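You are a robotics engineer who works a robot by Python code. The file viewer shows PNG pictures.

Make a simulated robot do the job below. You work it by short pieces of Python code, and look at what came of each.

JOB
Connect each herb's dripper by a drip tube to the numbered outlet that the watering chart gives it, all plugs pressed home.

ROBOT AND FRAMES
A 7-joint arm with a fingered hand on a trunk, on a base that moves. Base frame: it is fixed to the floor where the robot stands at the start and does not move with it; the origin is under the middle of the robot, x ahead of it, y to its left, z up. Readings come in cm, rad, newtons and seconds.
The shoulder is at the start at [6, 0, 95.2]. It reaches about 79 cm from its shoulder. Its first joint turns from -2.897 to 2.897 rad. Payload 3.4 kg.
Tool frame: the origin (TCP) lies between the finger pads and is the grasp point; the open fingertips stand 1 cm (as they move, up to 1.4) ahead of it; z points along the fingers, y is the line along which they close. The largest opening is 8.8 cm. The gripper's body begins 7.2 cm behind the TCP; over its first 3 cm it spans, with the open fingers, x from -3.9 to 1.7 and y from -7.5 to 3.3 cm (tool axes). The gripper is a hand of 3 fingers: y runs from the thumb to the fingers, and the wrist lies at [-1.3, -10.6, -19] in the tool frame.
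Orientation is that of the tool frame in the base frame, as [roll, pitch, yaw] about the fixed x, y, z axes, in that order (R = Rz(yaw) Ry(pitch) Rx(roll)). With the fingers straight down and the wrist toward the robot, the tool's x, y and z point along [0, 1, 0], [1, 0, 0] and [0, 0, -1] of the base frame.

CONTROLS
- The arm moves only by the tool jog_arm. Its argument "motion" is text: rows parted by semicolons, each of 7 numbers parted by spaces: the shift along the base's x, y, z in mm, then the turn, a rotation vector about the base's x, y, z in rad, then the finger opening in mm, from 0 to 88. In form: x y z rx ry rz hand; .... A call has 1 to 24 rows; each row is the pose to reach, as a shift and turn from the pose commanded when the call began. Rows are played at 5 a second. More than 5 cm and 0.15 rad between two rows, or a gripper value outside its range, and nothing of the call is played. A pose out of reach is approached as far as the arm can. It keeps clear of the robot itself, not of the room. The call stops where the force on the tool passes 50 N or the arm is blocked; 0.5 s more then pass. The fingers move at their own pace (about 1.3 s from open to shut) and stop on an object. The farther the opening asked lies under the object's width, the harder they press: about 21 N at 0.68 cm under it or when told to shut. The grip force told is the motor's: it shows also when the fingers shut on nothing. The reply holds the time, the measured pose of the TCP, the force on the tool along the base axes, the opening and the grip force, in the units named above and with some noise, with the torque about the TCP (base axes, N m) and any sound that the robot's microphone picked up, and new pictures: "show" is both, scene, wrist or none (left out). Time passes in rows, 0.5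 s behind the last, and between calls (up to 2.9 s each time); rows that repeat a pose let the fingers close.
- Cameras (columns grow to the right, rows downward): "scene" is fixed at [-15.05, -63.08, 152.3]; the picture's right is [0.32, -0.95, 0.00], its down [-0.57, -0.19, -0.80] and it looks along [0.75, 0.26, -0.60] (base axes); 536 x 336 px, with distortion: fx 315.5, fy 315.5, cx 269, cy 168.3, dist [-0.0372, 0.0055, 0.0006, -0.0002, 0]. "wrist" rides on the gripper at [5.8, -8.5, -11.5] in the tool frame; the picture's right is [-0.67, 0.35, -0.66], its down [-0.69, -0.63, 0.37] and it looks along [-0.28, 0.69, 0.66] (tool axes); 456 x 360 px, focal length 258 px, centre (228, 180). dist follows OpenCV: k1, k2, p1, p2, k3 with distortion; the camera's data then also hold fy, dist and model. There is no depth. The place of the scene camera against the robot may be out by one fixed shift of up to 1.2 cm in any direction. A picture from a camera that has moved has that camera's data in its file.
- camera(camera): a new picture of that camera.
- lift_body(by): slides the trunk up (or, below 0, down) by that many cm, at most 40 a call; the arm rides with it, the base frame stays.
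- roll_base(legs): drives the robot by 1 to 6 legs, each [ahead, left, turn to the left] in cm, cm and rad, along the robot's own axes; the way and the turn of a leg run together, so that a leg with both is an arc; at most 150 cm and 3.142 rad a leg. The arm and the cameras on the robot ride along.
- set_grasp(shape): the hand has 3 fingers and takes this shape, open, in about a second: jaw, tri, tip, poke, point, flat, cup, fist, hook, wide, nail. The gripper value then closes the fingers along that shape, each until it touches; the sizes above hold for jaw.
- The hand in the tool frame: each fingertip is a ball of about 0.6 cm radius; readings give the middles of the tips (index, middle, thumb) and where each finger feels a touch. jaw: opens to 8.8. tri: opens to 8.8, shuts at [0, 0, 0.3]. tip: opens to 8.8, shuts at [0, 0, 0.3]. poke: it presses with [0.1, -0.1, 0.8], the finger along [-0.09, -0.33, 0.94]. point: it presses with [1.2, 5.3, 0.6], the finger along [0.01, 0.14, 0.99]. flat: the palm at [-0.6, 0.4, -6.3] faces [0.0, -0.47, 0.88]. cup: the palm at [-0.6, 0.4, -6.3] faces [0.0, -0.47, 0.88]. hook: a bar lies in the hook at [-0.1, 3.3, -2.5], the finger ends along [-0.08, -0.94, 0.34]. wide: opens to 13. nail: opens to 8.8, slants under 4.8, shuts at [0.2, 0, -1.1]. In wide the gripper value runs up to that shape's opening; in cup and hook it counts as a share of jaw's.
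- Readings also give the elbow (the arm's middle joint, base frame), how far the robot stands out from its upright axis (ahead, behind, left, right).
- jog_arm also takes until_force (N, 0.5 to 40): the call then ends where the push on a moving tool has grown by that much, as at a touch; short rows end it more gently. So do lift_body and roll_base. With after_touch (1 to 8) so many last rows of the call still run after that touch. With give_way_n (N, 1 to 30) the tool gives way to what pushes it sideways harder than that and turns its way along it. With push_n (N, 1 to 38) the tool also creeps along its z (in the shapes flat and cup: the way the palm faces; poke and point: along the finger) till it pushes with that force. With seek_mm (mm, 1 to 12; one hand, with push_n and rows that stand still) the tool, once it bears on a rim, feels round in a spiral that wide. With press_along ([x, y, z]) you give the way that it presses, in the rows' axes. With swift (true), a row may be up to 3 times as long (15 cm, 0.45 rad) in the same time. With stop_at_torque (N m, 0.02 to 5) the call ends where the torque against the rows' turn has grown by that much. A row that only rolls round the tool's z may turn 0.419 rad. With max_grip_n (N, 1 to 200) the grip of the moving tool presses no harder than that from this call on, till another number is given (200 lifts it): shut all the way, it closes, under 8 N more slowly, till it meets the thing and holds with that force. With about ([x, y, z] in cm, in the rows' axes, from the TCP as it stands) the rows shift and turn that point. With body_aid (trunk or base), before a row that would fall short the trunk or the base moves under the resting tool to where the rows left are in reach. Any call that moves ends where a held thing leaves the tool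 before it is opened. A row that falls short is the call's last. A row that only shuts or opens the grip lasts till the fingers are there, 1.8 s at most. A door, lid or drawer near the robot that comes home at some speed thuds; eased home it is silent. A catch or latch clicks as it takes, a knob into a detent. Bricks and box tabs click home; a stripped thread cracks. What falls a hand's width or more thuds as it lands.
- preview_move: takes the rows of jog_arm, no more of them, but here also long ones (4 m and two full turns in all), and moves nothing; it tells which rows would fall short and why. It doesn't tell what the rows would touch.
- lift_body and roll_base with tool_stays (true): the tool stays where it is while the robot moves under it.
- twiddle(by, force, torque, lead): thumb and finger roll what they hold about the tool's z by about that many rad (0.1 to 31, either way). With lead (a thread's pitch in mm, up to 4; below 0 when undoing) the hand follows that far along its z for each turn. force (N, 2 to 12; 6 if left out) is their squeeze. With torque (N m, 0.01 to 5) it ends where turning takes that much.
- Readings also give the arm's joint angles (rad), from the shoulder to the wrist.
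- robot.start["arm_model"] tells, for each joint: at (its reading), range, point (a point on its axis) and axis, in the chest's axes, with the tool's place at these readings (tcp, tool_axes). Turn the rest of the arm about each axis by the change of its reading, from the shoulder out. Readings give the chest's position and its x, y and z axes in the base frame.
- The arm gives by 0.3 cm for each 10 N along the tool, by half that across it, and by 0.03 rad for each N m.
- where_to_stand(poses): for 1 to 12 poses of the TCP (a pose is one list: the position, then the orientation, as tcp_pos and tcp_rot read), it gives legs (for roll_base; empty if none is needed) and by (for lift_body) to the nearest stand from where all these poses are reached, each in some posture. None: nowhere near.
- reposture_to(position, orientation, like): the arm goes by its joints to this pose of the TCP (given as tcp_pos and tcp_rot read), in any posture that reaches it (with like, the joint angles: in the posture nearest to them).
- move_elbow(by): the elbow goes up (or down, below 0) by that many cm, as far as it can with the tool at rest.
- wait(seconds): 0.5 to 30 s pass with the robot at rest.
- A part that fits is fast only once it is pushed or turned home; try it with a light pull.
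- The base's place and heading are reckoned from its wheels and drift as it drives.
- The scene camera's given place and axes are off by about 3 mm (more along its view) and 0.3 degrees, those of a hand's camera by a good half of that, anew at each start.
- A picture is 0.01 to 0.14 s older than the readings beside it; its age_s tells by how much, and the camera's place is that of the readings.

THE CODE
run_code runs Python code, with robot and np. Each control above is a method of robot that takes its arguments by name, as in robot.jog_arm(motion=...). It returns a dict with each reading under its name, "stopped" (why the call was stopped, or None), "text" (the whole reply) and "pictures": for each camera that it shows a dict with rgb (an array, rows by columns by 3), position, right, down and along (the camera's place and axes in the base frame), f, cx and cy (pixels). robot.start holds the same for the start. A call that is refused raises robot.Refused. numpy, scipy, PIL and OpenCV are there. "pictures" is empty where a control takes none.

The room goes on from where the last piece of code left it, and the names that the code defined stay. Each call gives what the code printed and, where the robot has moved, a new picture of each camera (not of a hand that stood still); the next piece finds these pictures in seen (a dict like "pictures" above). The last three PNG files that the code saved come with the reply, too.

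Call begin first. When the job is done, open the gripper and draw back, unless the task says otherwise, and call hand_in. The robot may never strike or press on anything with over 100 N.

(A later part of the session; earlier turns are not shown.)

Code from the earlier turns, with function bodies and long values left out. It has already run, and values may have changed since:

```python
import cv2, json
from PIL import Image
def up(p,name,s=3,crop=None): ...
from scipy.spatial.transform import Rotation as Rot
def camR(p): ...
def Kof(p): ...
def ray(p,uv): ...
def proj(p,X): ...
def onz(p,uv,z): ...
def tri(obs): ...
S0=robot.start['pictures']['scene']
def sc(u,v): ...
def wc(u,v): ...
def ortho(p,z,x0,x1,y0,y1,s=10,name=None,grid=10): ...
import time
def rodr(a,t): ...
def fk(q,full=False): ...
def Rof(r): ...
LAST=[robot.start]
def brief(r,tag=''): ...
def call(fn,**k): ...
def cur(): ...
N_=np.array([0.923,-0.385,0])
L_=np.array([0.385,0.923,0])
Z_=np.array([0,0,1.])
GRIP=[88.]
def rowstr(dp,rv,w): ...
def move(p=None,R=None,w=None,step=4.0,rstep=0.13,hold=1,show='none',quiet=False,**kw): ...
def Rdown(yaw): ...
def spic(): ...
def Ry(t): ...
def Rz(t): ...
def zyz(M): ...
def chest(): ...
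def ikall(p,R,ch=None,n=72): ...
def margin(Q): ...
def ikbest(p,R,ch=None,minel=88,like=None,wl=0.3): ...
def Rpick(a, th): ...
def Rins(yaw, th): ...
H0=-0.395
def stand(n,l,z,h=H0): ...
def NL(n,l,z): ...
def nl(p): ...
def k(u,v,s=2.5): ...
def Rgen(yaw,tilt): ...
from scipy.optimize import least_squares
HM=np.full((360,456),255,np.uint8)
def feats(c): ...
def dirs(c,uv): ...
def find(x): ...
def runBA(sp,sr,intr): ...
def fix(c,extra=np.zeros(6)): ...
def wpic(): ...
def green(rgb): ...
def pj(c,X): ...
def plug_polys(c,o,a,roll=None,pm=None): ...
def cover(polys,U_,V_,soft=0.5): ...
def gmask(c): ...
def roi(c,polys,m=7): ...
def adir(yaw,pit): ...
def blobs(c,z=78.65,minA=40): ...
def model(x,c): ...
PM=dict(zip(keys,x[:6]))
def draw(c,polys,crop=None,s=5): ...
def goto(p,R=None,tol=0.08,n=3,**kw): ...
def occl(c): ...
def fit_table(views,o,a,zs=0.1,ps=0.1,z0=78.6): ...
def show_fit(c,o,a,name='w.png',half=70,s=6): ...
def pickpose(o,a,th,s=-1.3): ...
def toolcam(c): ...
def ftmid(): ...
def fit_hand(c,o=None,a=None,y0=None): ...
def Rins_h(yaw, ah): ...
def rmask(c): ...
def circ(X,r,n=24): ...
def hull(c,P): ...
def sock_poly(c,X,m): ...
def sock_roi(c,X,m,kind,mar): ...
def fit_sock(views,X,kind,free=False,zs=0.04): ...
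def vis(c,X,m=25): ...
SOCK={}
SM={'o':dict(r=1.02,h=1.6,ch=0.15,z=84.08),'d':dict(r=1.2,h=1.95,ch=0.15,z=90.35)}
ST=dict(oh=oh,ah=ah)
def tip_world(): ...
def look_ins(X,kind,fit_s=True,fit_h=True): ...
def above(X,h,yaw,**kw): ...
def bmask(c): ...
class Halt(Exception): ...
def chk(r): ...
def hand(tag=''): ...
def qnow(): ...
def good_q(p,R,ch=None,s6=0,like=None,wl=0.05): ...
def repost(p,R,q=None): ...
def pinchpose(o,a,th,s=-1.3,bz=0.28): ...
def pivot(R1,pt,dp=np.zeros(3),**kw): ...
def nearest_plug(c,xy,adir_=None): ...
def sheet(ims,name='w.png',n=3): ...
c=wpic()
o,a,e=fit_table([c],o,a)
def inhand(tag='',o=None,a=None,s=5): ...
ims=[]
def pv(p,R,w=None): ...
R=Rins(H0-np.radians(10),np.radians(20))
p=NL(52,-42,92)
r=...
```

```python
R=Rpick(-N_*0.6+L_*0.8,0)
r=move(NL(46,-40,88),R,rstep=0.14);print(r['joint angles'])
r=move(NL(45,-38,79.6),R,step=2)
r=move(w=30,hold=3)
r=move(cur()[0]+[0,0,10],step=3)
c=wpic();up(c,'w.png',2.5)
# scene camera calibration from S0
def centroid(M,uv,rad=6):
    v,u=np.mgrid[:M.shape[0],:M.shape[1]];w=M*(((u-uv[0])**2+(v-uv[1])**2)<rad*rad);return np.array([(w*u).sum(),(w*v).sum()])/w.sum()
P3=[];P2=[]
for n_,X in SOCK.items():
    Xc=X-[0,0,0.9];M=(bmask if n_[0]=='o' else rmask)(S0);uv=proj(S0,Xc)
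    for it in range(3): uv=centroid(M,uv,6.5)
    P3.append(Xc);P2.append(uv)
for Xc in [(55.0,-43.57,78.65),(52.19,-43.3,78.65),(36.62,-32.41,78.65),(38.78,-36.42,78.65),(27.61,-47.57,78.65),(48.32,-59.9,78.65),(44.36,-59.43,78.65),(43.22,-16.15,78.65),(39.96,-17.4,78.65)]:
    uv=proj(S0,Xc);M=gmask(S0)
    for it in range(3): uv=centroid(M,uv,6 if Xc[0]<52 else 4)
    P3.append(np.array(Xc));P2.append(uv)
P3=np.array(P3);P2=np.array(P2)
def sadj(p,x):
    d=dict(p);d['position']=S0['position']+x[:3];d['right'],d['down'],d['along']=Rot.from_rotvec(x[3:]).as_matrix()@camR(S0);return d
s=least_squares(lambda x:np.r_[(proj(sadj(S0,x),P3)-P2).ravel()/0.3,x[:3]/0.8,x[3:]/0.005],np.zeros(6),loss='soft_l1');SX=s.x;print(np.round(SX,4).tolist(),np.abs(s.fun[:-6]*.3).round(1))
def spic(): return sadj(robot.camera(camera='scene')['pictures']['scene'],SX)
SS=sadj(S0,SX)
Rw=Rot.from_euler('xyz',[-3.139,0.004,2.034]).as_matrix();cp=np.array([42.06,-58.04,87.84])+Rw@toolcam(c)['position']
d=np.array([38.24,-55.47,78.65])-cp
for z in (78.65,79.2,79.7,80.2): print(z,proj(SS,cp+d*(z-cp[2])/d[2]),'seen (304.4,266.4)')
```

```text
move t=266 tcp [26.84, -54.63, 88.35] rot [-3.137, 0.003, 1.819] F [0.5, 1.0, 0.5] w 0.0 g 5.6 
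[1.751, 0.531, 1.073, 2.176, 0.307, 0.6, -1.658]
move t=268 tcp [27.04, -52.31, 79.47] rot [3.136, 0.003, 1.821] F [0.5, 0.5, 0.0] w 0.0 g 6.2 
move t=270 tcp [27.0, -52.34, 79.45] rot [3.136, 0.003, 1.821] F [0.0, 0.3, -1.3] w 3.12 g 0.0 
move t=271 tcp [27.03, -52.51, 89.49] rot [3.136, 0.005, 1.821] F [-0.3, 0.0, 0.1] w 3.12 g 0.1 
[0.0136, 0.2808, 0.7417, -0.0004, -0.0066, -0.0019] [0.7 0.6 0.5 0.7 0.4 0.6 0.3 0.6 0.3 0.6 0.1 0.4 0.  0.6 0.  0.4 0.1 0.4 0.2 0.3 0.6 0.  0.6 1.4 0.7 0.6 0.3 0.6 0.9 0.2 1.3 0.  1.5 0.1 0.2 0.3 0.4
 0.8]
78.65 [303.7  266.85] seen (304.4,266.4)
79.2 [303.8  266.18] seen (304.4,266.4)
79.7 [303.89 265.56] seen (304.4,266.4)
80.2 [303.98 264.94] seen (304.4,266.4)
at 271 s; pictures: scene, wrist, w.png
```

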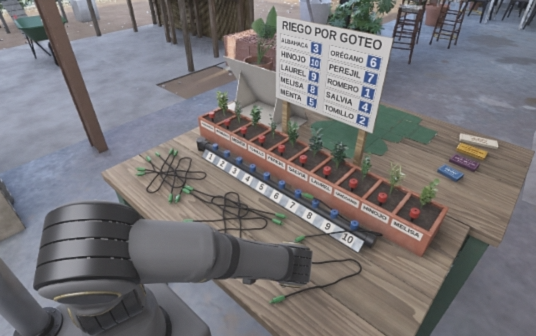

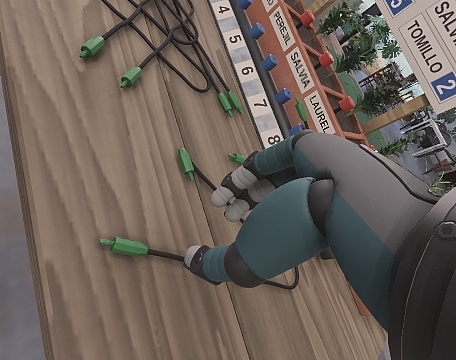

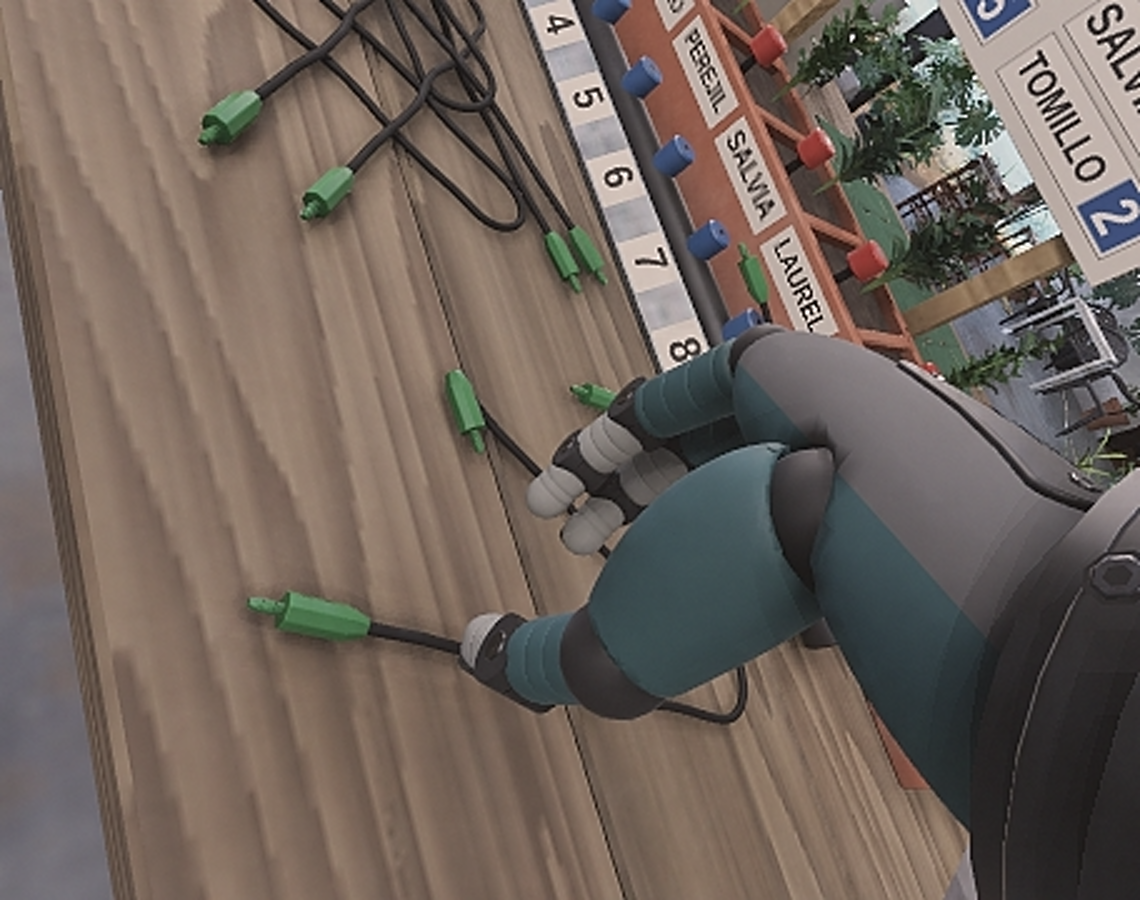

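```python
o,a,e=nearest_plug(c,[27,-52]);print(o,a,e)
r=call('set_grasp',shape='nail')
def ftmid():
    f=LAST[0]['fingertips'];return (np.array(f[0])+np.array(f[2]))/2
NB=np.array([0.2,0,-1.1])
def nailpose(o,a,th,s=-1.3,sg=1):
    R=Rpick(a,th) if sg>0 else Rpick(-a,-th);b=o+s*a;return b-R@NB,R
th=np.radians(30)
p,R=nailpose(o,a,th)
r=chk(goto(p+[0,0,4],R,w=24,hold=4));print(r['joint angles'])
c=wpic();o,a,e=fit_table([c],o,a);print(o,a,e)
p,R=nailpose(o,a,th)
r=chk(goto(p+[0,0,0.9],R));hand('over')
r=move(p-[0,0,0.4],R,step=0.1,until_force=2.5,hold=0);hand('touch');print((cur()[0]+cur()[1]@ftmid()))
ims=[draw(wpic(),[],(160,185,250,265),5)]
r=chk(move(w=0,hold=8,max_grip_n=5,push_n=2,press_along=[0,0,-1]));hand('shut');print((cur()[0]+cur()[1]@ftmid()))
ah=np.array([np.cos(th),0,np.sin(th)])
ims+=[inhand('shut',NB+1.3*ah,ah)]
r=chk(move(cur()[0]+[0,0,1.5],step=0.5,hold=3));hand('lift')
ims.append(inhand('lift'))
for i in range(3):
    r=call('wait',seconds=5);hand('w');ims.append(inhand('wait'))
sheet(ims)
```

```text
[ 26.04 -50.22  78.59] [-0.65  0.76  0.04] 0.012874462094373762
[1.225, 1.014, 0.73, 1.655, -0.021, 1.21, -1.494]
[ 26.14 -50.43  78.59] [-0.61  0.79 -0.05] 0.08439576017487412
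over z 78.45 w 2.43 g 0.0 tips [[0.22, 1.84, -1.12], [-0.72, -0.34, -4.03], [0.18, -1.97, -1.12]] touch None mF None
move t=281 tcp [26.67, -51.29, 77.63] rot [3.14, -0.523, 2.225] F [0.0, -0.3, 1.6] w 2.46 g 0.1 STOP:stopped in row 13: the force on the tool changed by as much as was asked; the commanded pose now lies on the row's line, as far along as the tool got
touch z 77.63 w 2.46 g 0.1 tips [[0.22, 1.84, -1.12], [-0.72, -0.34, -4.03], [0.25, -1.88, -1.19]] touch [None, [-0.98, 0.17, -1.93], [-0.2, -2.08, -0.48]] mF None
[ 26.88 -51.6   78.75]
move t=283 tcp [26.59, -51.32, 77.57] rot [3.14, -0.523, 2.225] F [-0.1, -0.4, 2.3] w 0.76 g 5.1 
shut z 77.57 w 0.76 g 5.1 tips [[0.27, 0.86, -1.07], [-0.67, -0.35, -4.57], [0.26, -1.34, -1.21]] touch [[0.19, 0.53, -1.05], None, [0.08, -0.98, -0.99]] mF [0.13, -0.14, 1.7]
[ 26.6  -51.74  78.69]
shut th 35.5 ay 0.03 e 0.008 off -0.22 s -1.56 w 0.76 g 5.1 tip px [179.25 202.72]
move t=285 tcp [26.61, -51.39, 78.92] rot [3.14, -0.523, 2.225] F [-0.8, 0.2, 0.5] w 0.71 g 3.0 
lift z 78.92 w 0.71 g 3.0 tips [[0.27, 0.86, -1.07], [-0.63, -0.25, -4.52], [0.26, -1.34, -1.21]] touch [[0.27, 0.35, -1.07], None, [0.16, -0.77, -1.15]] mF [0.37, 0.29, 0.21]
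lift th 33.9 ay 0.01 e 0.007 off 0.04 s -1.56 w 0.71 g 3.0 tip px [179.18 203.34]
w z 78.92 w 0.71 g 2.9 tips [[0.27, 0.86, -1.07], [-0.63, -0.25, -4.52], [0.26, -1.34, -1.21]] touch [[0.3, 0.43, -1.05], None, [0.21, -0.72, -1.11]] mF [-0.17, -0.09, 0.12]
wait th 34.3 ay 0.01 e 0.007 off 0.03 s -1.55 w 0.71 g 2.9 tip px [179.31 203.38]
w z 78.91 w 0.71 g 2.7 tips [[0.27, 0.86, -1.07], [-0.63, -0.25, -4.52], [0.26, -1.34, -1.21]] touch [[0.32, 0.35, -1.1], None, [0.16, -0.81, -1.12]] mF [0.02, -0.08, -0.16]
wait th 34.2 ay 0.01 e 0.007 off 0.01 s -1.55 w 0.71 g 2.7 tip px [179.26 203.39]
w z 78.91 w 0.71 g 3.0 tips [[0.27, 0.86, -1.07], [-0.63, -0.25, -4.52], [0.26, -1.34, -1.21]] touch [[0.27, 0.37, -1.11], None, [0.23, -0.81, -1.08]] mF [0.06, -0.17, -0.07]
wait th 33.9 ay 0.01 e 0.006 off 0.02 s -1.56 w 0.71 g 3.0 tip px [179.14 203.3 ]
at 300 s; pictures: scene, wrist, w.png
```

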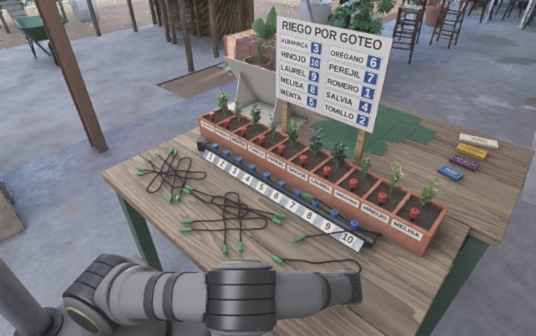

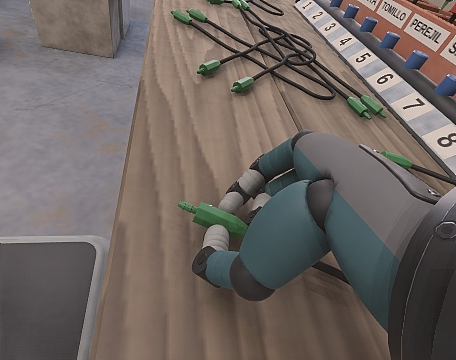

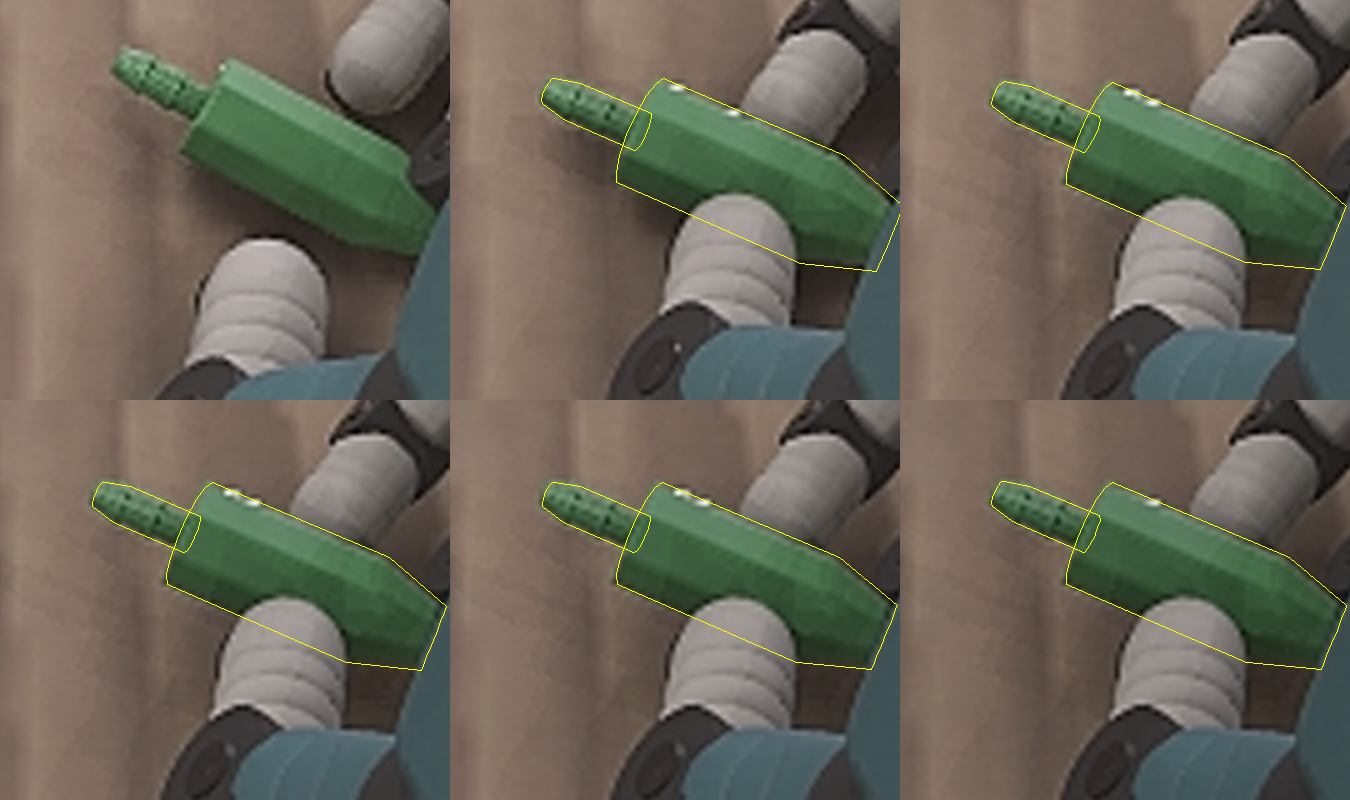

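```python
def inhand(tag='',o=None,a=None,s=4):
    c=wpic();oh,ah,e=fit_hand(c,ST['oh'] if o is None else o,ST['ah'] if a is None else a);ST['oh'],ST['ah']=oh,ah;ST['c']=c
    d=ftmid()-oh;up_=np.array([ah[2],0,-ah[0]])
    print(tag,'th %.1f ay %.2f e %.3f off %.2f s %.2f'%(np.degrees(np.arctan2(ah[2],ah[0])),ah[1],e,d@up_,d@ah),'w',LAST[0]['width'],'g',LAST[0]['grip_force'],'tip px',pj(toolcam(c),oh+1.2*ah)[0])
    return draw(toolcam(c),plug_polys(toolcam(c),oh,ah),(160,170,270,270),s)
ims=[]
r=chk(move(w=0,hold=5,max_grip_n=10));hand('10');ims.append(inhand('10'))
for i in range(2):
    r=call('wait',seconds=4);hand('w');ims.append(inhand('wait'))
sheet(ims);print(r['text'])
```

```text
move t=301 tcp [26.61, -51.39, 78.91] rot [3.14, -0.523, 2.225] F [-0.8, -0.8, -0.1] w 0.68 g 4.8 
10 z 78.91 w 0.68 g 4.8 tips [[0.27, 0.86, -1.07], [-0.67, -0.27, -4.59], [0.26, -1.34, -1.21]] touch [[0.2, 0.41, -1.07], None, [0.31, -0.77, -1.08]] mF [-0.13, -0.02, -0.26]
10 th 33.3 ay 0.04 e 0.008 off 0.01 s -1.58 w 0.68 g 4.8 tip px [179.66 201.6 ]
w z 78.91 w 0.68 g 4.7 tips [[0.27, 0.86, -1.07], [-0.67, -0.27, -4.59], [0.26, -1.34, -1.21]] touch [[0.23, 0.4, -1.13], None, [0.3, -0.82, -1.1]] mF [-0.01, -0.12, -0.04]
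wait th 33.4 ay 0.04 e 0.008 off 0.00 s -1.58 w 0.68 g 4.7 tip px [179.65 201.63]
w z 78.91 w 0.68 g 4.0 tips [[0.27, 0.86, -1.07], [-0.65, -0.31, -4.7], [0.26, -1.34, -1.21]] touch [[0.35, 0.38, -1.01], None, [0.21, -0.81, -1.1]] mF [0.12, -0.17, -0.08]
wait th 33.7 ay 0.03 e 0.008 off -0.03 s -1.55 w 0.68 g 4.0 tip px [179.79 202.12]
time_s: 309.0
tcp_pos: [26.61, -51.39, 78.91]
tcp_rot: [3.14, -0.523, 2.225]
wrist_force: [0.5, 0.1, -0.7]
mean force: [0.12, -0.17, -0.08]
moment: [0.02, 0.0, 0.03]
width: 0.68
grip_force: 4.0
shape: nail
fingertips: [[0.27, 0.86, -1.07], [-0.65, -0.31, -4.7], [0.26, -1.34, -1.21]]
touch: [[0.35, 0.38, -1.01], -, [0.21, -0.81, -1.1]]
joint angles: [1.222, 1.077, 0.693, 1.628, -0.023, 1.159, -1.506]
elbow: [5.06, -52.38, 114.97]
trunk travel left (down, up): [-52.4, 6.6]
robot x, y, heading: [-1.99, -25.94, -0.394]
stands out: [44.5, 27.9, 27.1, 33.2]
chest position: [-1.47, -26.03, 104.96]
chest axes: [[0.9239, -0.3826, 0.0003], [0.3826, 0.9239, 0.0001], [-0.0003, 0.0, 1.0]]
at 309 s; pictures: scene, wrist, w.png
```

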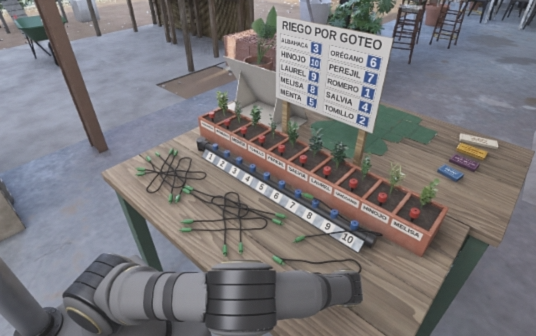

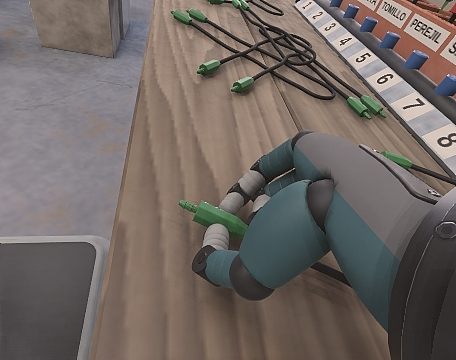

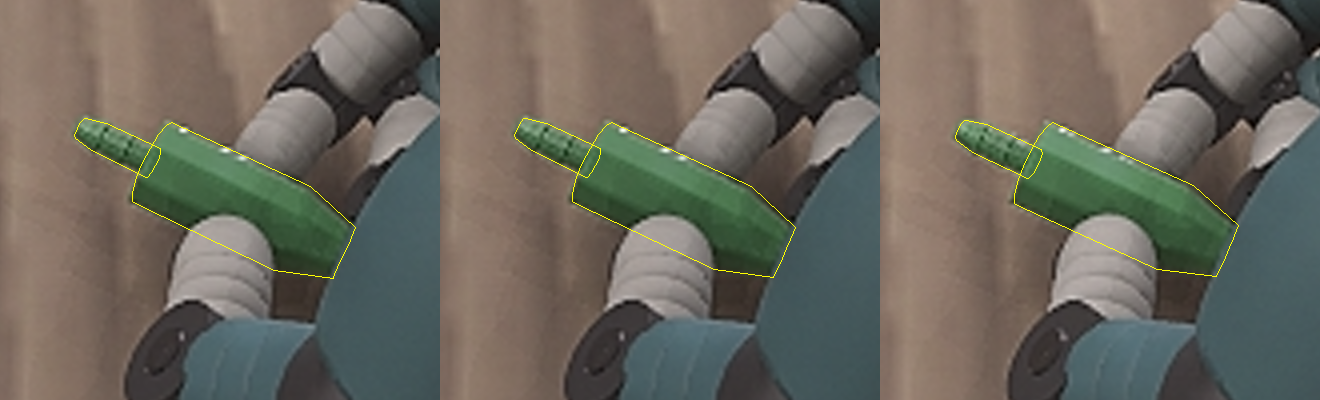

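```python
ims=[]
r=chk(move(w=0,hold=5,max_grip_n=20));hand('20');ims.append(inhand('20'))
r=chk(move(cur()[0]+[6,0,9],step=2.5));hand('up');ims.append(inhand('up'))
R=Rins(H0-np.radians(50),np.radians(33));p=NL(60,-36,90)
print(pv(p,R))
r=chk(move(p,R,rstep=0.12));hand('rot');print(r['joint angles']);ims.append(inhand('rot'))
for i in range(3):
    r=call('wait',seconds=4);hand()
    if not r.get('touch'): break
    ims.append(inhand('w%d'%i))
sheet(ims)
```

```text
move t=310 tcp [26.61, -51.38, 78.91] rot [3.14, -0.523, 2.225] F [0.7, -0.4, 0.4] w 0.59 g 9.0 
20 z 78.91 w 0.59 g 9.0 tips [[0.25, 0.73, -1.05], [-0.75, -0.22, -4.91], [0.13, -1.18, -1.24]] touch [[0.18, 0.38, -0.98], None, [0.23, -0.86, -1.16]] mF [-0.09, 0.18, -0.02]
20 th 36.0 ay -0.02 e 0.006 off 0.01 s -1.57 w 0.59 g 9.0 tip px [179.44 205.59]
move t=312 tcp [32.67, -51.16, 88.15] rot [3.14, -0.523, 2.225] F [0.6, 0.2, -0.4] w 0.59 g 9.0 
up z 88.15 w 0.59 g 9.0 tips [[0.25, 0.73, -1.05], [-0.75, -0.22, -4.91], [0.2, -1.19, -1.16]] touch [[0.25, 0.39, -0.97], None, [0.22, -0.79, -1.1]] mF None
up th 33.3 ay 0.04 e 0.044 off 0.11 s -1.42 w 0.59 g 9.0 tip px [180.13 202.78]
every row is in reach
fingertips at the last pose, as now bent (base frame): [[41.8, -55.2, 90.2], [40.2, -52.9, 93.1], [40.0, -55.7, 90.4]]
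move t=315 tcp [41.71, -56.42, 89.84] rot [-3.14, 0.996, 1.871] F [-0.1, -0.1, 0.0] w 0.56 g 8.7 
rot z 89.84 w 0.56 g 8.7 tips [[0.25, 0.73, -1.05], [-0.75, -0.22, -4.91], [0.2, -1.19, -1.16]] touch [[0.29, 0.34, -0.99], None, [0.21, -0.8, -1.1]] mF None
[1.119, 0.567, 0.906, 2.356, 0.098, -0.695, -1.73]
rot th 34.2 ay 0.07 e 0.067 off -0.42 s -1.28 w 0.56 g 8.7 tip px [181.78 201.04]
 z 89.82 w 0.61 g 8.9 tips [[0.53, 0.65, -1.08], [-0.75, -0.22, -4.91], [0.36, -1.3, -1.06]] touch [[0.4, 0.36, -1.14], None, [0.25, -0.84, -1.14]] mF [0.01, 0.08, -0.29]
w0 th 32.6 ay 0.11 e 0.076 off -0.59 s -1.09 w 0.61 g 8.9 tip px [181.87 197.25]
 z 89.82 w 0.64 g 9.1 tips [[0.44, 0.75, -1.09], [-0.75, -0.22, -4.91], [0.44, -1.18, -1.22]] touch [[0.37, 0.4, -1.06], None, [0.42, -0.77, -1.06]] mF [-0.18, -0.01, -0.15]
w1 th 29.9 ay 0.15 e 0.082 off -0.40 s -1.21 w 0.64 g 9.1 tip px [182.97 194.69]
 z 89.82 w 0.64 g 9.7 tips [[0.44, 0.75, -1.09], [-0.75, -0.22, -4.91], [0.44, -1.18, -1.22]] touch [[0.46, 0.4, -1.04], None, [0.39, -0.83, -1.1]] mF [0.06, 0.06, -0.07]
w2 th 28.8 ay 0.14 e 0.078 off -0.39 s -1.22 w 0.64 g 9.7 tip px [182.76 194.5 ]
at 329 s; pictures: scene, wrist, w.png
```

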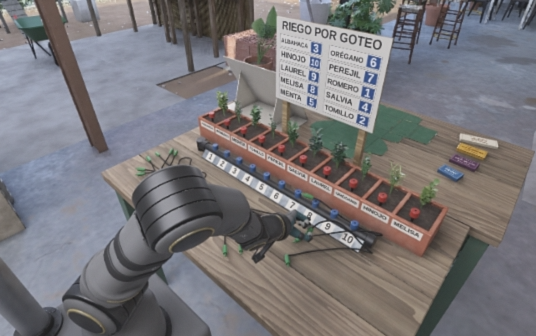

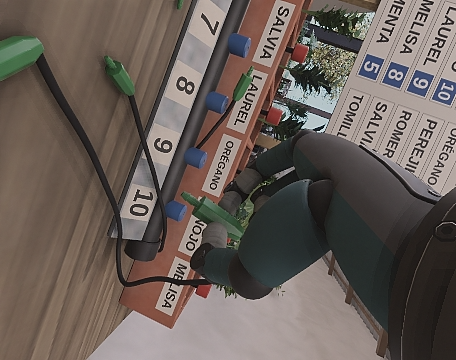

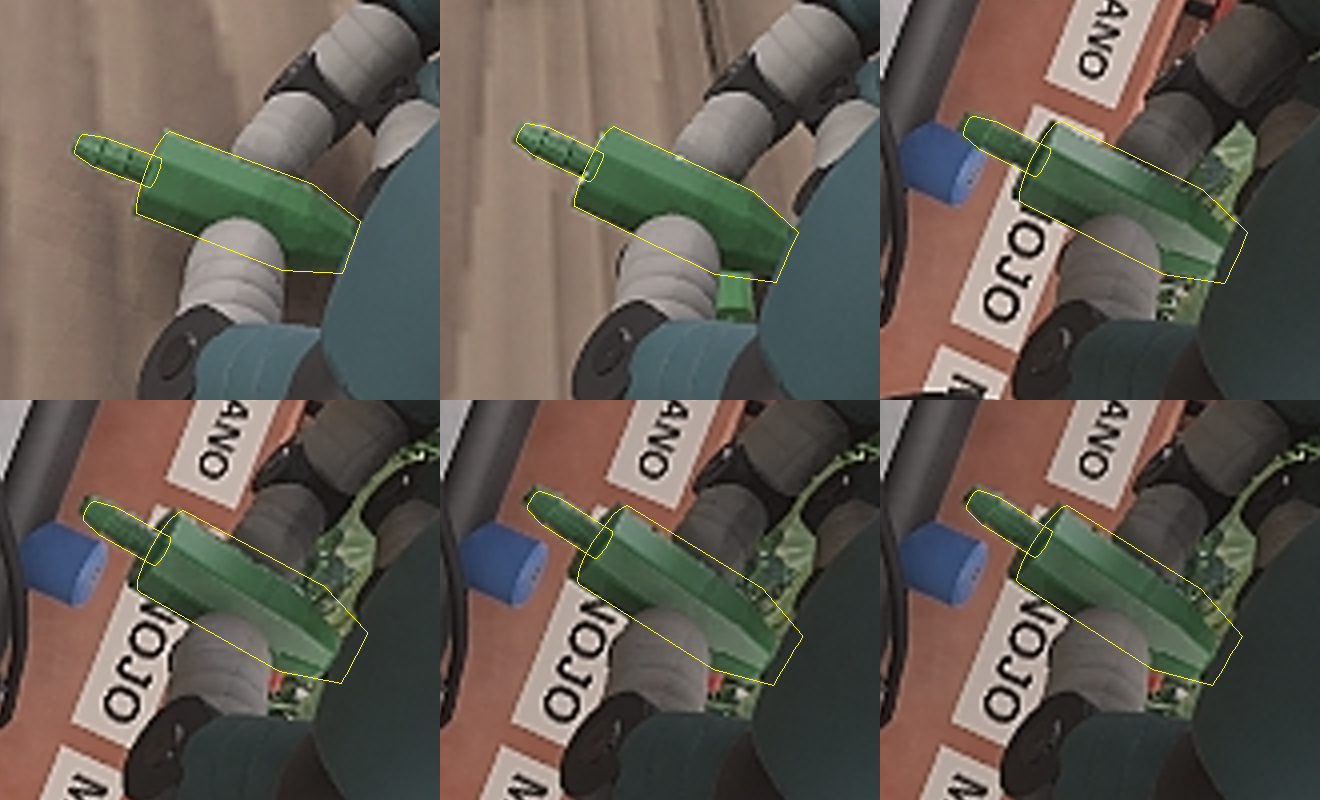

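```python
def gmask(c):
    f=c['rgb'].astype(float);R_,G_,B_=f[...,0],f[...,1],f[...,2]
    g=np.clip(((G_-np.maximum(R_,B_))/(G_+20)+0.02)/0.16,0,1)
    return g
def pmask(c):
    # plug green only: drops yellowish leaves
    f=c['rgb'].astype(float);R_,G_,B_=f[...,0],f[...,1],f[...,2]
    return gmask(c),np.clip(((R_-B_)/np.maximum(G_-np.minimum(R_,B_),6)-0.2)/0.15,0,1)
FM=np.zeros((360,456),np.uint8)
cv2.fillPoly(FM,[np.array([[202,240],[207,224],[218,220],[229,226],[232,242],[239,240],[244,222],[252,200],[300,200],[300,290],[195,280]])],1)
def fit_hand(c,o,a,gp=None):
    t=toolcam(c);g,yel=pmask(c);r=LAST[0];f=np.array(r['fingertips']);mid=(f[0]+f[2])/2;ln=(f[0]-f[2]);ln/=np.linalg.norm(ln);ln=(ln+[0,1,0]);ln/=np.linalg.norm(ln)
    tc=r.get('touch')
    if tc and tc[0] and tc[2]: mid=(mid+(np.array(tc[0])+np.array(tc[2]))/2)/2
    ad=lambda x:np.array([np.cos(x[3])*np.cos(x[4]),np.sin(x[4]),np.sin(x[3])*np.cos(x[4])])
    x=np.r_[o,np.arctan2(a[2],a[0]),np.arcsin(a[1])];md=lambda x:plug_polys(t,x[:3],ad(x))
    for soft,m in ((1.5,8),(0.8,4),(0.45,2.5)):
        u,v=roi(t,md(x),m);w=1-0.8*yel[v,u]*(g[v,u]>0.5)
        def res(x):
            e=cover(md(x),u,v,soft)-g[v,u];e=np.where((FM[v,u]==1)&(e>0),0,e)*w;e=e/np.sqrt(1+(e/0.6)**2)
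            aa=ad(x);d=mid-x[:3];d=d-(d@aa)*aa
            return np.r_[e,d/0.06*1.2,(aa@ln)/0.05*1.2]
        s=least_squares(res,x,x_scale=0.1,max_nfev=12,jac='2-point');x=s.x
    return x[:3],ad(x),2*s.cost/max(1,g[v,u].sum())
def look_ins(X,kind,fit_s=False,fit_h=True):
    c=wpic();ST['c']=c
    e=es=0;Xs=X
    if fit_h: ST['oh'],ST['ah'],e=fit_hand(c,ST['oh'],ST['ah'])
    if fit_s: Xs,es=fit_sock([c],X,kind)
    t,aw=tip_world()
    print('th %.1f ay %.2f e %.3f s %.2f| dsock'%(np.degrees(np.arctan2(ST['ah'][2],ST['ah'][0])),ST['ah'][1],e,(ftmid()-ST['oh'])@ST['ah']),nl(Xs-X),'| tip-sock',nl(t-X),'tilt',nl(aw)[:2],'w',LAST[0]['width'],'g',LAST[0]['grip_force'])
    p,R=cur()
    im=draw(c,plug_polys(c,p+R@ST['oh'],aw)+sock_poly(c,X,SM[kind])+[hull(c,circ(X,0.3))],(125,145,255,255),4)
    return Xs,im
SM['o']['r']=1.06
X=SOCK['o8'];ims=[];YAW=H0-np.radians(45)
_,im=look_ins(X,'o');ims.append(im)
r=chk(above(X,4,YAW,step=2.5,n=0));_,im=look_ins(X,'o',True);ims.append(im)
r=chk(above(X,0.8,YAW,step=1.5));_,im=look_ins(X,'o',True);ims.append(im)
sheet(ims);print(r['joint angles'],r['elbow'])
```

```text
th 12.1 ay 0.03 e 0.050 s -1.13| dsock [0. 0. 0.] | tip-sock [-16.84  -7.89   3.84] tilt [-0.21  0.29] w 0.64 g 9.7
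th 8.0 ay 0.02 e 0.058 s -1.37| dsock [0.44 0.14 0.05] | tip-sock [-0.15  0.13  4.13] tilt [-0.06  0.05] w 0.55 g 8.8
th 0.3 ay 0.02 e 0.043 s -1.68| dsock [-0.13 -0.02  0.11] | tip-sock [-0.55  0.23  0.51] tilt [-0.1   0.09] w 0.6 g 8.9
[0.471, 1.121, 0.658, 1.684, 0.08, -1.035, -2.122] [21.7, -45.59, 113.88]
at 337 s; pictures: scene, wrist, w.png
```

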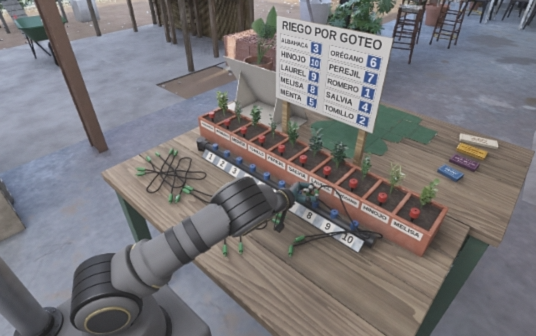

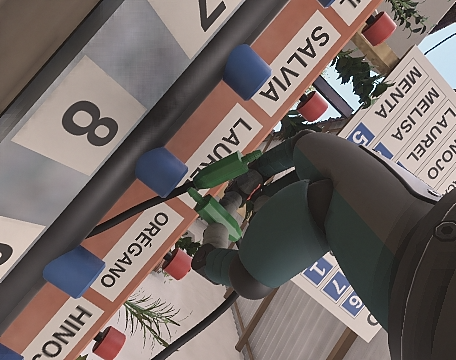

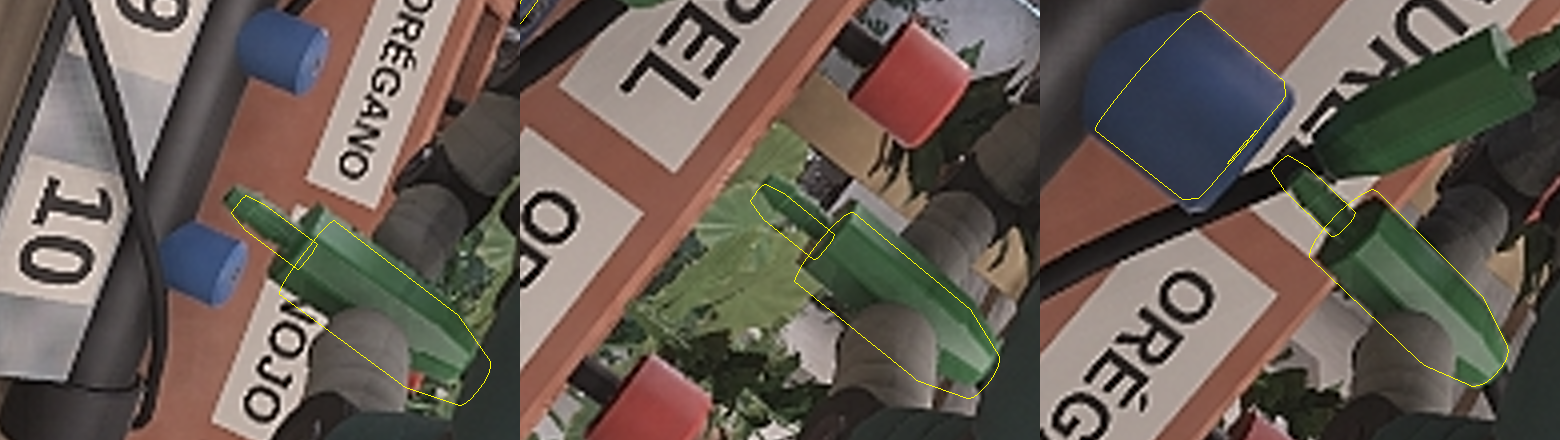

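```python
def grip_mid():
    r=LAST[0];f=np.array(r['fingertips']);mid=(f[0]+f[2])/2;ln=(f[0]-f[2]);ln/=np.linalg.norm(ln);ln=(ln+[0,1,0]);ln/=np.linalg.norm(ln)
    tc=r.get('touch')
    if tc and tc[0] and tc[2]: mid=(mid+(np.array(tc[0])+np.array(tc[2]))/2)/2
    return mid,ln
def pmask(c):
    f=cv2.GaussianBlur(c['rgb'],(0,0),0.5).astype(float);R_,G_,B_=f[...,0],f[...,1],f[...,2]
    g=np.clip(((G_-np.maximum(R_,B_))/(G_+20)+0.02)/0.14,0,1)
    return g,np.clip(((R_-B_)/np.maximum(G_-np.minimum(R_,B_),6)-0.25)/0.15,0,1)
def fit_hand(c,o=None,a=None,starts=None,sig=0.08):
    t=toolcam(c);g,yel=pmask(c);mid,ln=grip_mid()
    ad=lambda x:np.array([np.cos(x[3])*np.cos(x[4]),np.sin(x[4]),np.sin(x[3])*np.cos(x[4])])
    md=lambda x:plug_polys(t,x[:3],ad(x))
    gw=g*(1-yel)
    # coarse search over pitch and slide
    V_,U_=np.mgrid[165:260:2,160:262:2];gg=gw[V_,U_];fm=FM[V_,U_]==1;best=[]
    for thd in np.radians(np.arange(-30,70,6)):
        for s_ in (0.9,1.3,1.7):
            x=np.r_[0,0,0,thd,0];x[:3]=mid+s_*ad(x);cv_=cover(md(x),U_,V_,1.0)
            best.append(((cv_*np.where(fm,gg,2*gg-1.15)).sum(),x))
    best.sort(key=lambda b:-b[0]);x=best[0][1]
    for soft,m in ((1.5,7),(0.8,4),(0.45,2.5)):
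        u,v=roi(t,md(x),m);w=1-0.8*yel[v,u]*(g[v,u]>0.5)
        def res(x):
            e=cover(md(x),u,v,soft)-g[v,u];e=np.where((FM[v,u]==1)&(e>0),0,e)*w;e=e/np.sqrt(1+(e/0.8)**2)
            aa=ad(x);d=mid-x[:3];d=d-(d@aa)*aa
            return np.r_[e,d/sig*1.2,(aa@ln)/0.05*1.2]
        s=least_squares(res,x,x_scale=0.1,max_nfev=30,jac='2-point');x=s.x
    return x[:3],ad(x),2*s.cost/max(1,g[v,u].sum())
t0=time.time();_,im=look_ins(X,'o');print(time.time()-t0);hand()
c=ST['c'];p,R=cur()
Image.fromarray(np.hstack([draw(c,plug_polys(c,p+R@ST['oh'],R@ST['ah']),(140,140,260,260),6),draw(c,[],(140,140,260,260),6)])).save('w.png');print(c['position'])
```

```text
th -11.8 ay -0.00 e 0.046 s -1.29| dsock [0. 0. 0.] | tip-sock [-0.94  0.51  1.03] tilt [-0.25  0.23] w 0.6 g 8.9
8.054410934448242
 z 87.62 w 0.6 g 8.9 tips [[0.45, 0.69, -0.93], [-0.69, -0.2, -4.87], [0.26, -1.21, -1.21]] touch [[0.35, 0.45, -1.08], None, [0.27, -0.84, -1.14]] mF None
[ 47.14 -46.31  83.65]
at 340 s; pictures: w.png
```

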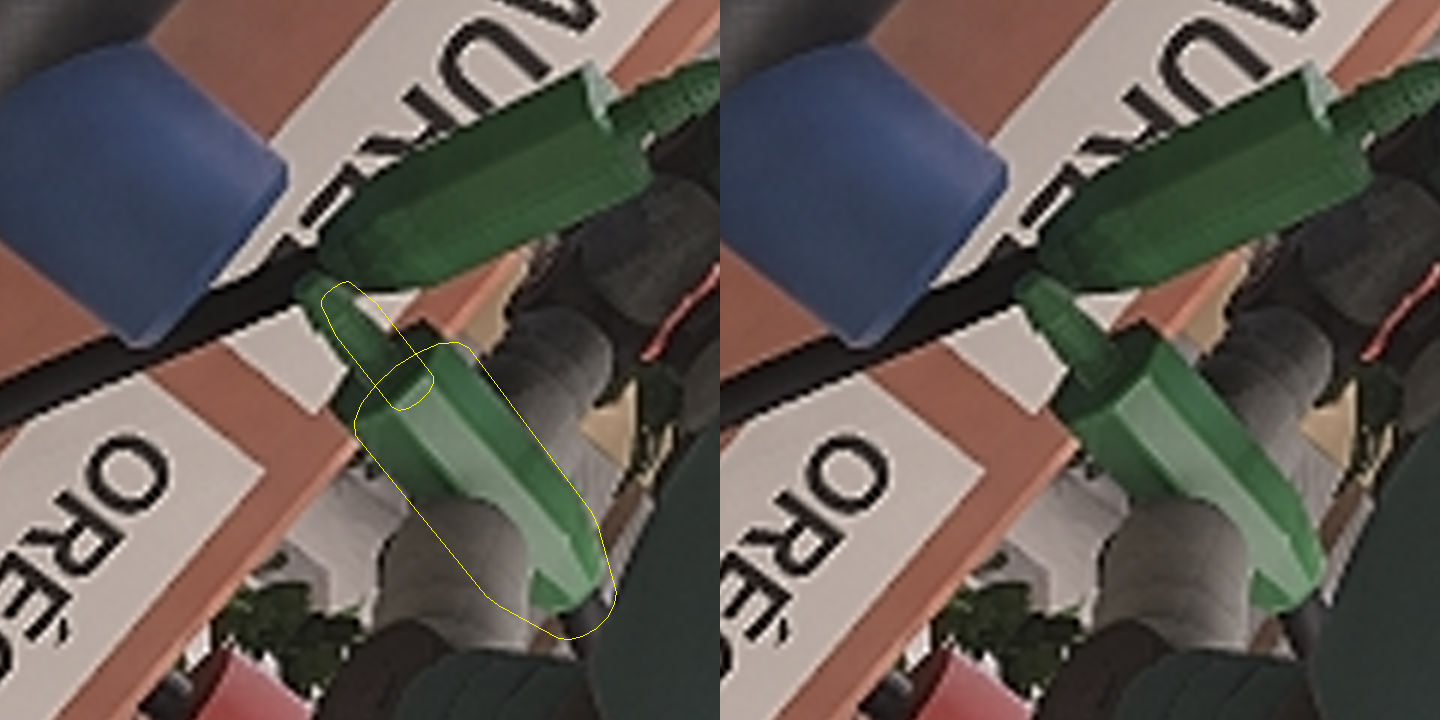

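```python
c=ST['c'];g,yel=pmask(c)
for uv in [(201,206),(207,200),(205,215),(220,215),(225,212),(212,215),(193,190),(200,197),(225,175),(185,245),(178,245)]: print(uv,c['rgb'][uv[1],uv[0]],round(g[uv[1],uv[0]],2),round(yel[uv[1],uv[0]],2))
Image.fromarray(cv2.resize(np.hstack([c['rgb'][140:260,140:260],(np.dstack([yel*g,g,g*0])*255).astype(np.uint8)[140:260,140:260]]),None,fx=5,fy=5,interpolation=cv2.INTER_NEAREST)).save('w.png')
import os;print(os.cpu_count(),cv2.getNumThreads())
t=toolcam(c)
t0=time.time()
for i in range(50): P=plug_polys(t,ST['oh'],ST['ah'])
t1=time.time();u,v=roi(t,P,5)
for i in range(50): cover(P,u,v)
print((t1-t0)/50,(time.time()-t1)/50,len(u))
```

```text
(201, 206) [37 49 36] 1.0 0.0
(207, 200) [31 41 28] 1.0 0.0
(205, 215) [56 74 53] 1.0 0.0
(220, 215) [124 143 122] 0.99 0.0
(225, 212) [63 94 65] 1.0 0.0
(212, 215) [128 147 125] 1.0 0.0
(193, 190) [61 85 59] 1.0 0.0
(200, 197) [59 82 59] 1.0 0.0
(225, 175) [56 83 54] 1.0 0.0
(185, 245) [30 32 22] 0.41 1.0
(178, 245) [80 78 65] 0.0 1.0
2 1
0.00012307167053222657 0.0007299327850341797 2264
at 340 s; pictures: w.png
```

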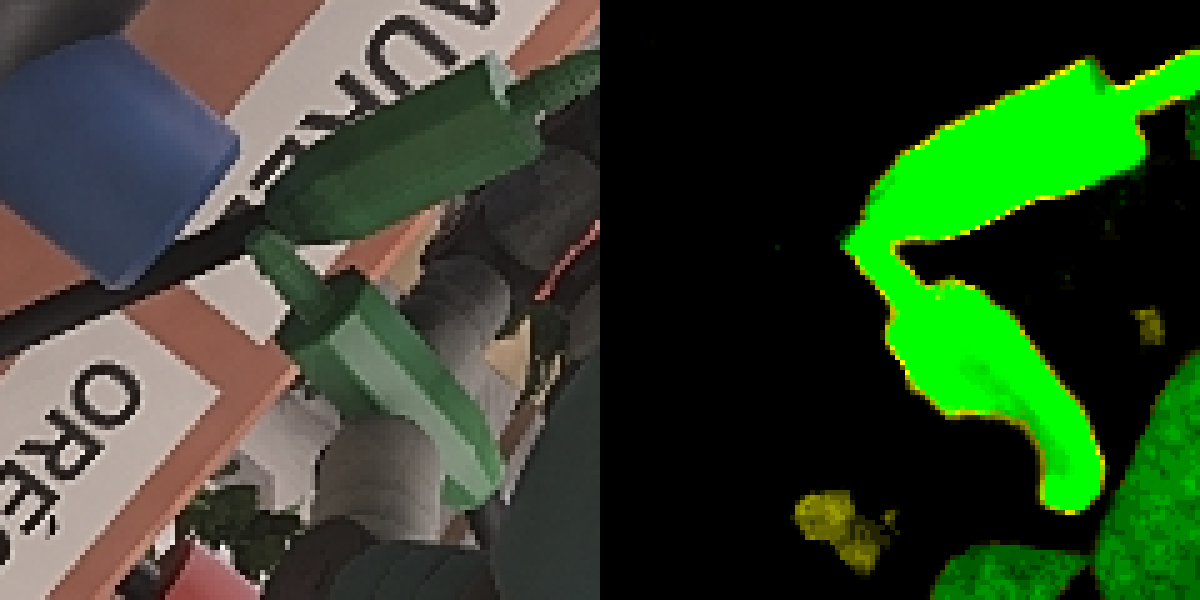

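```python
def hull2(P):
    i=cv2.convexHull(P.astype(np.float32),returnPoints=False)[:,0];return P[i]
def hull(c,P): return hull2(pj(c,P))
_t8=np.arange(16)*2*np.pi/16;_c16=np.c_[np.cos(_t8),np.sin(_t8)];_t=np.arange(10)*2*np.pi/10;_c10=np.c_[np.cos(_t),np.sin(_t)]
def plug_polys(c,o,a,roll=None,pm=None):
    pm=pm or PM
    ref=np.array([0.3,0.8,0.52]) if abs(a@[0.3,0.8,0.52])<0.9 else Z_
    u=np.array([a[1]*ref[2]-a[2]*ref[1],a[2]*ref[0]-a[0]*ref[2],a[0]*ref[1]-a[1]*ref[0]]);u/=np.sqrt(u@u)
    v=np.array([a[1]*u[2]-a[2]*u[1],a[2]*u[0]-a[0]*u[2],a[0]*u[1]-a[1]*u[0]]);B=np.array([u,v]);k16=_c16@B*0.955;k10=_c10@B
    body=np.vstack([o+pm['rb']*k16,o-pm['Lb']*a+pm['rb']*k16,o-(pm['Lb']+pm['Lk'])*a+pm['rk']*k16])
    tip=np.vstack([o+pm['rt']*k10,o+(pm['Lt']-0.3)*a+pm['rt']*k10,o+pm['Lt']*a+0.7*pm['rt']*k10])
    return [hull(c,body),hull(c,tip)]
def gn(res,x,it=8,h=2e-3,lam=1e-3):
    x=np.array(x,float);r=res(x);c=r@r
    for i in range(it):
        J=np.stack([(res(x+h*e)-r)/h for e in np.eye(len(x))],1);A=J.T@J;b=J.T@r
        for j in range(5):
            d=-np.linalg.solve(A+lam*np.diag(np.diag(A))+1e-6*np.eye(len(x)),b);r2=res(x+d)
            if r2@r2<c: break
            lam=lam*8+1e-3
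        else: break
        x=x+d;r=r2;c=r@r;lam/=4
        if np.abs(d).max()<3e-3: break
    return x,c
def fit_hand(c,o=None,a=None,sig=0.08):
    t=toolcam(c);g,yel=pmask(c);mid,ln=grip_mid()
    yel=cv2.erode(yel*(g>0.5),np.ones((2,2)))
    ad=lambda x:np.array([np.cos(x[3])*np.cos(x[4]),np.sin(x[4]),np.sin(x[3])*np.cos(x[4])])
    md=lambda x:plug_polys(t,x[:3],ad(x))
    gw=g*(1-yel)
    V_,U_=np.mgrid[166:250:3,166:250:3];gg=gw[V_,U_];fm=FM[V_,U_]==1;best=[];sc_=np.where(fm,gg*0.5,2*gg-1.15)
    for thd in np.radians(np.arange(-24,70,9)):
        for s_ in (0.9,1.3,1.7):
            x=np.r_[0,0,0,thd,0];x[:3]=mid+s_*ad(x);best.append(((cover(md(x),U_,V_,1.2)*sc_).sum(),x))
    best.sort(key=lambda b:-b[0]);x=best[0][1]
    for soft,m in ((1.5,6),(0.55,2.5)):
        u,v=roi(t,md(x),m);w=1-0.8*yel[v,u];gv=g[v,u];fv=FM[v,u]==1
        def res(x):
            e=cover(md(x),u,v,soft)-gv;e=np.where(fv&(e>0),0,e)*w;e=e/np.sqrt(1+(e/0.8)**2)
            aa=ad(x);d=mid-x[:3];d=d-(d@aa)*aa
            return np.r_[e,d/sig*1.2,(aa@ln)/0.05*1.2]
        x,cst=gn(res,x)
    return x[:3],ad(x),cst/max(1,gv.sum())
def fit_table(views,o,a,zs=0.1,ps=0.1,z0=78.6):
    GM=[gmask(c) for c in views];x=np.r_[o,np.arctan2(a[1],a[0]),np.arcsin(np.clip(a[2],-1,1))]
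    md=lambda x,c:plug_polys(c,x[:3],adir(x[3],x[4]))
    for soft,m in ((2.0,10),(1.0,5),(0.5,3)):
        ROI=[roi(c,md(x,c),m) for c in views]
        def res(x):
            out=[]
            for c,(u,v),g in zip(views,ROI,GM):
                e=cover(md(x,c),u,v,soft)-g[v,u];e=np.where((HM[v,u]==0),e*np.where(e>0,0.15,0.3),e);out.append(e/np.sqrt(1+(e/0.8)**2))
            return np.r_[np.concatenate(out),(x[2]-z0)/zs*2,x[4]/ps*2]
        x,cst=gn(res,x)
    return x[:3],adir(x[3],x[4]),cst/max(1,sum(g[v,u].sum() for (u,v),g in zip(ROI,GM)))
t0=time.time();oh,ah,e=fit_hand(c);print(time.time()-t0,oh,ah,e);ST['oh'],ST['ah']=oh,ah
t,aw=tip_world();print(nl(t-X),nl(aw))
p,R=cur()
Image.fromarray(draw(c,plug_polys(c,p+R@ST['oh'],R@ST['ah'])+sock_poly(c,X,SM['o']),(125,140,260,260),6)).save('w.png')
```

```text
0.14057397842407227 [ 1.84 -0.23 -1.32] [ 0.99 -0.02 -0.15] 0.03158679008028799
[-0.91  0.45  0.78] [-0.22  0.18 -0.96]
at 340 s; pictures: w.png
```

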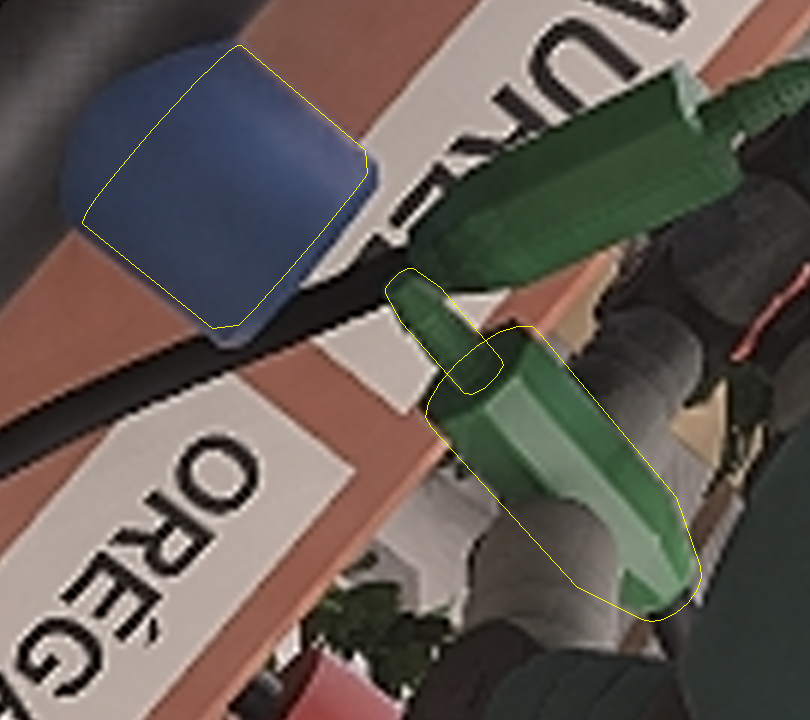

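```python
ims=[]
def shift_tip(X,h,**kw):
    t,aw=tip_world();return goto(cur()[0]+X+h*Z_-t,**kw)
r=chk(shift_tip(X,0.45,tol=0.06));_,im=look_ins(X,'o');ims.append(im)
r=chk(shift_tip(X,0.35,tol=0.06));_,im=look_ins(X,'o');ims.append(im)
r=move(cur()[0]-[0,0,1.4],step=0.1,until_force=2.5,hold=0);print(r['text'])
_,im=look_ins(X,'o');ims.append(im)
sheet(ims)
```

```text
th -14.1 ay -0.01 e 0.039 s -1.75| dsock [0. 0. 0.] | tip-sock [-0.23  0.21  0.3 ] tilt [-0.28  0.24] w 0.6 g 9.4
th -17.1 ay -0.04 e 0.026 s -1.43| dsock [0. 0. 0.] | tip-sock [-0.19  0.12  0.55] tilt [-0.34  0.26] w 0.6 g 9.0
move t=351 tcp [60.64, -55.55, 86.66] rot [-3.0, 1.431, 2.094] F [-1.1, -0.3, 1.1] w 0.52 g 11.8 STOP:stopped in row 10: the force on the tool changed by as much as was asked; the commanded pose now lies on the row's line, as far along as the tool got
time_s: 351.2
tcp_pos: [60.64, -55.55, 86.66]
tcp_rot: [-3.0, 1.431, 2.094]
wrist_force: [-1.1, -0.3, 1.1]
moment: [0.03, 0.04, 0.0]
width: 0.52
grip_force: 11.8
shape: nail
fingertips: [[0.45, 0.69, -0.93], [-0.69, -0.2, -4.87], [0.26, -1.21, -1.21]]
touch: [[0.44, 0.47, -1.01], -, [0.36, -0.77, -1.13]]
joint angles: [0.456, 1.157, 0.634, 1.616, 0.058, -1.004, -2.105]
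elbow: [22.17, -45.68, 112.83]
joints allow a turn about the tool's z of: [1.745, -0.698]
trunk travel left (down, up): [-52.4, 6.6]
robot x, y, heading: [-1.99, -25.94, -0.394]
stands out: [70.1, 27.9, 27.1, 27.5]
chest position: [-1.38, -25.9, 105.0]
chest axes: [[0.9239, -0.3826, 0.0], [0.3826, 0.9239, -0.0003], [0.0001, 0.0003, 1.0]]
stopped in row 10: the force on the tool changed by as much as was asked; the commanded pose now lies on the row's line, as far along as the tool got
th -22.3 ay -0.10 e 0.038 s -1.44| dsock [0. 0. 0.] | tip-sock [-0.31  0.06  0.1 ] tilt [-0.43  0.28] w 0.52 g 11.8
at 351 s; pictures: scene, wrist, w.png
```

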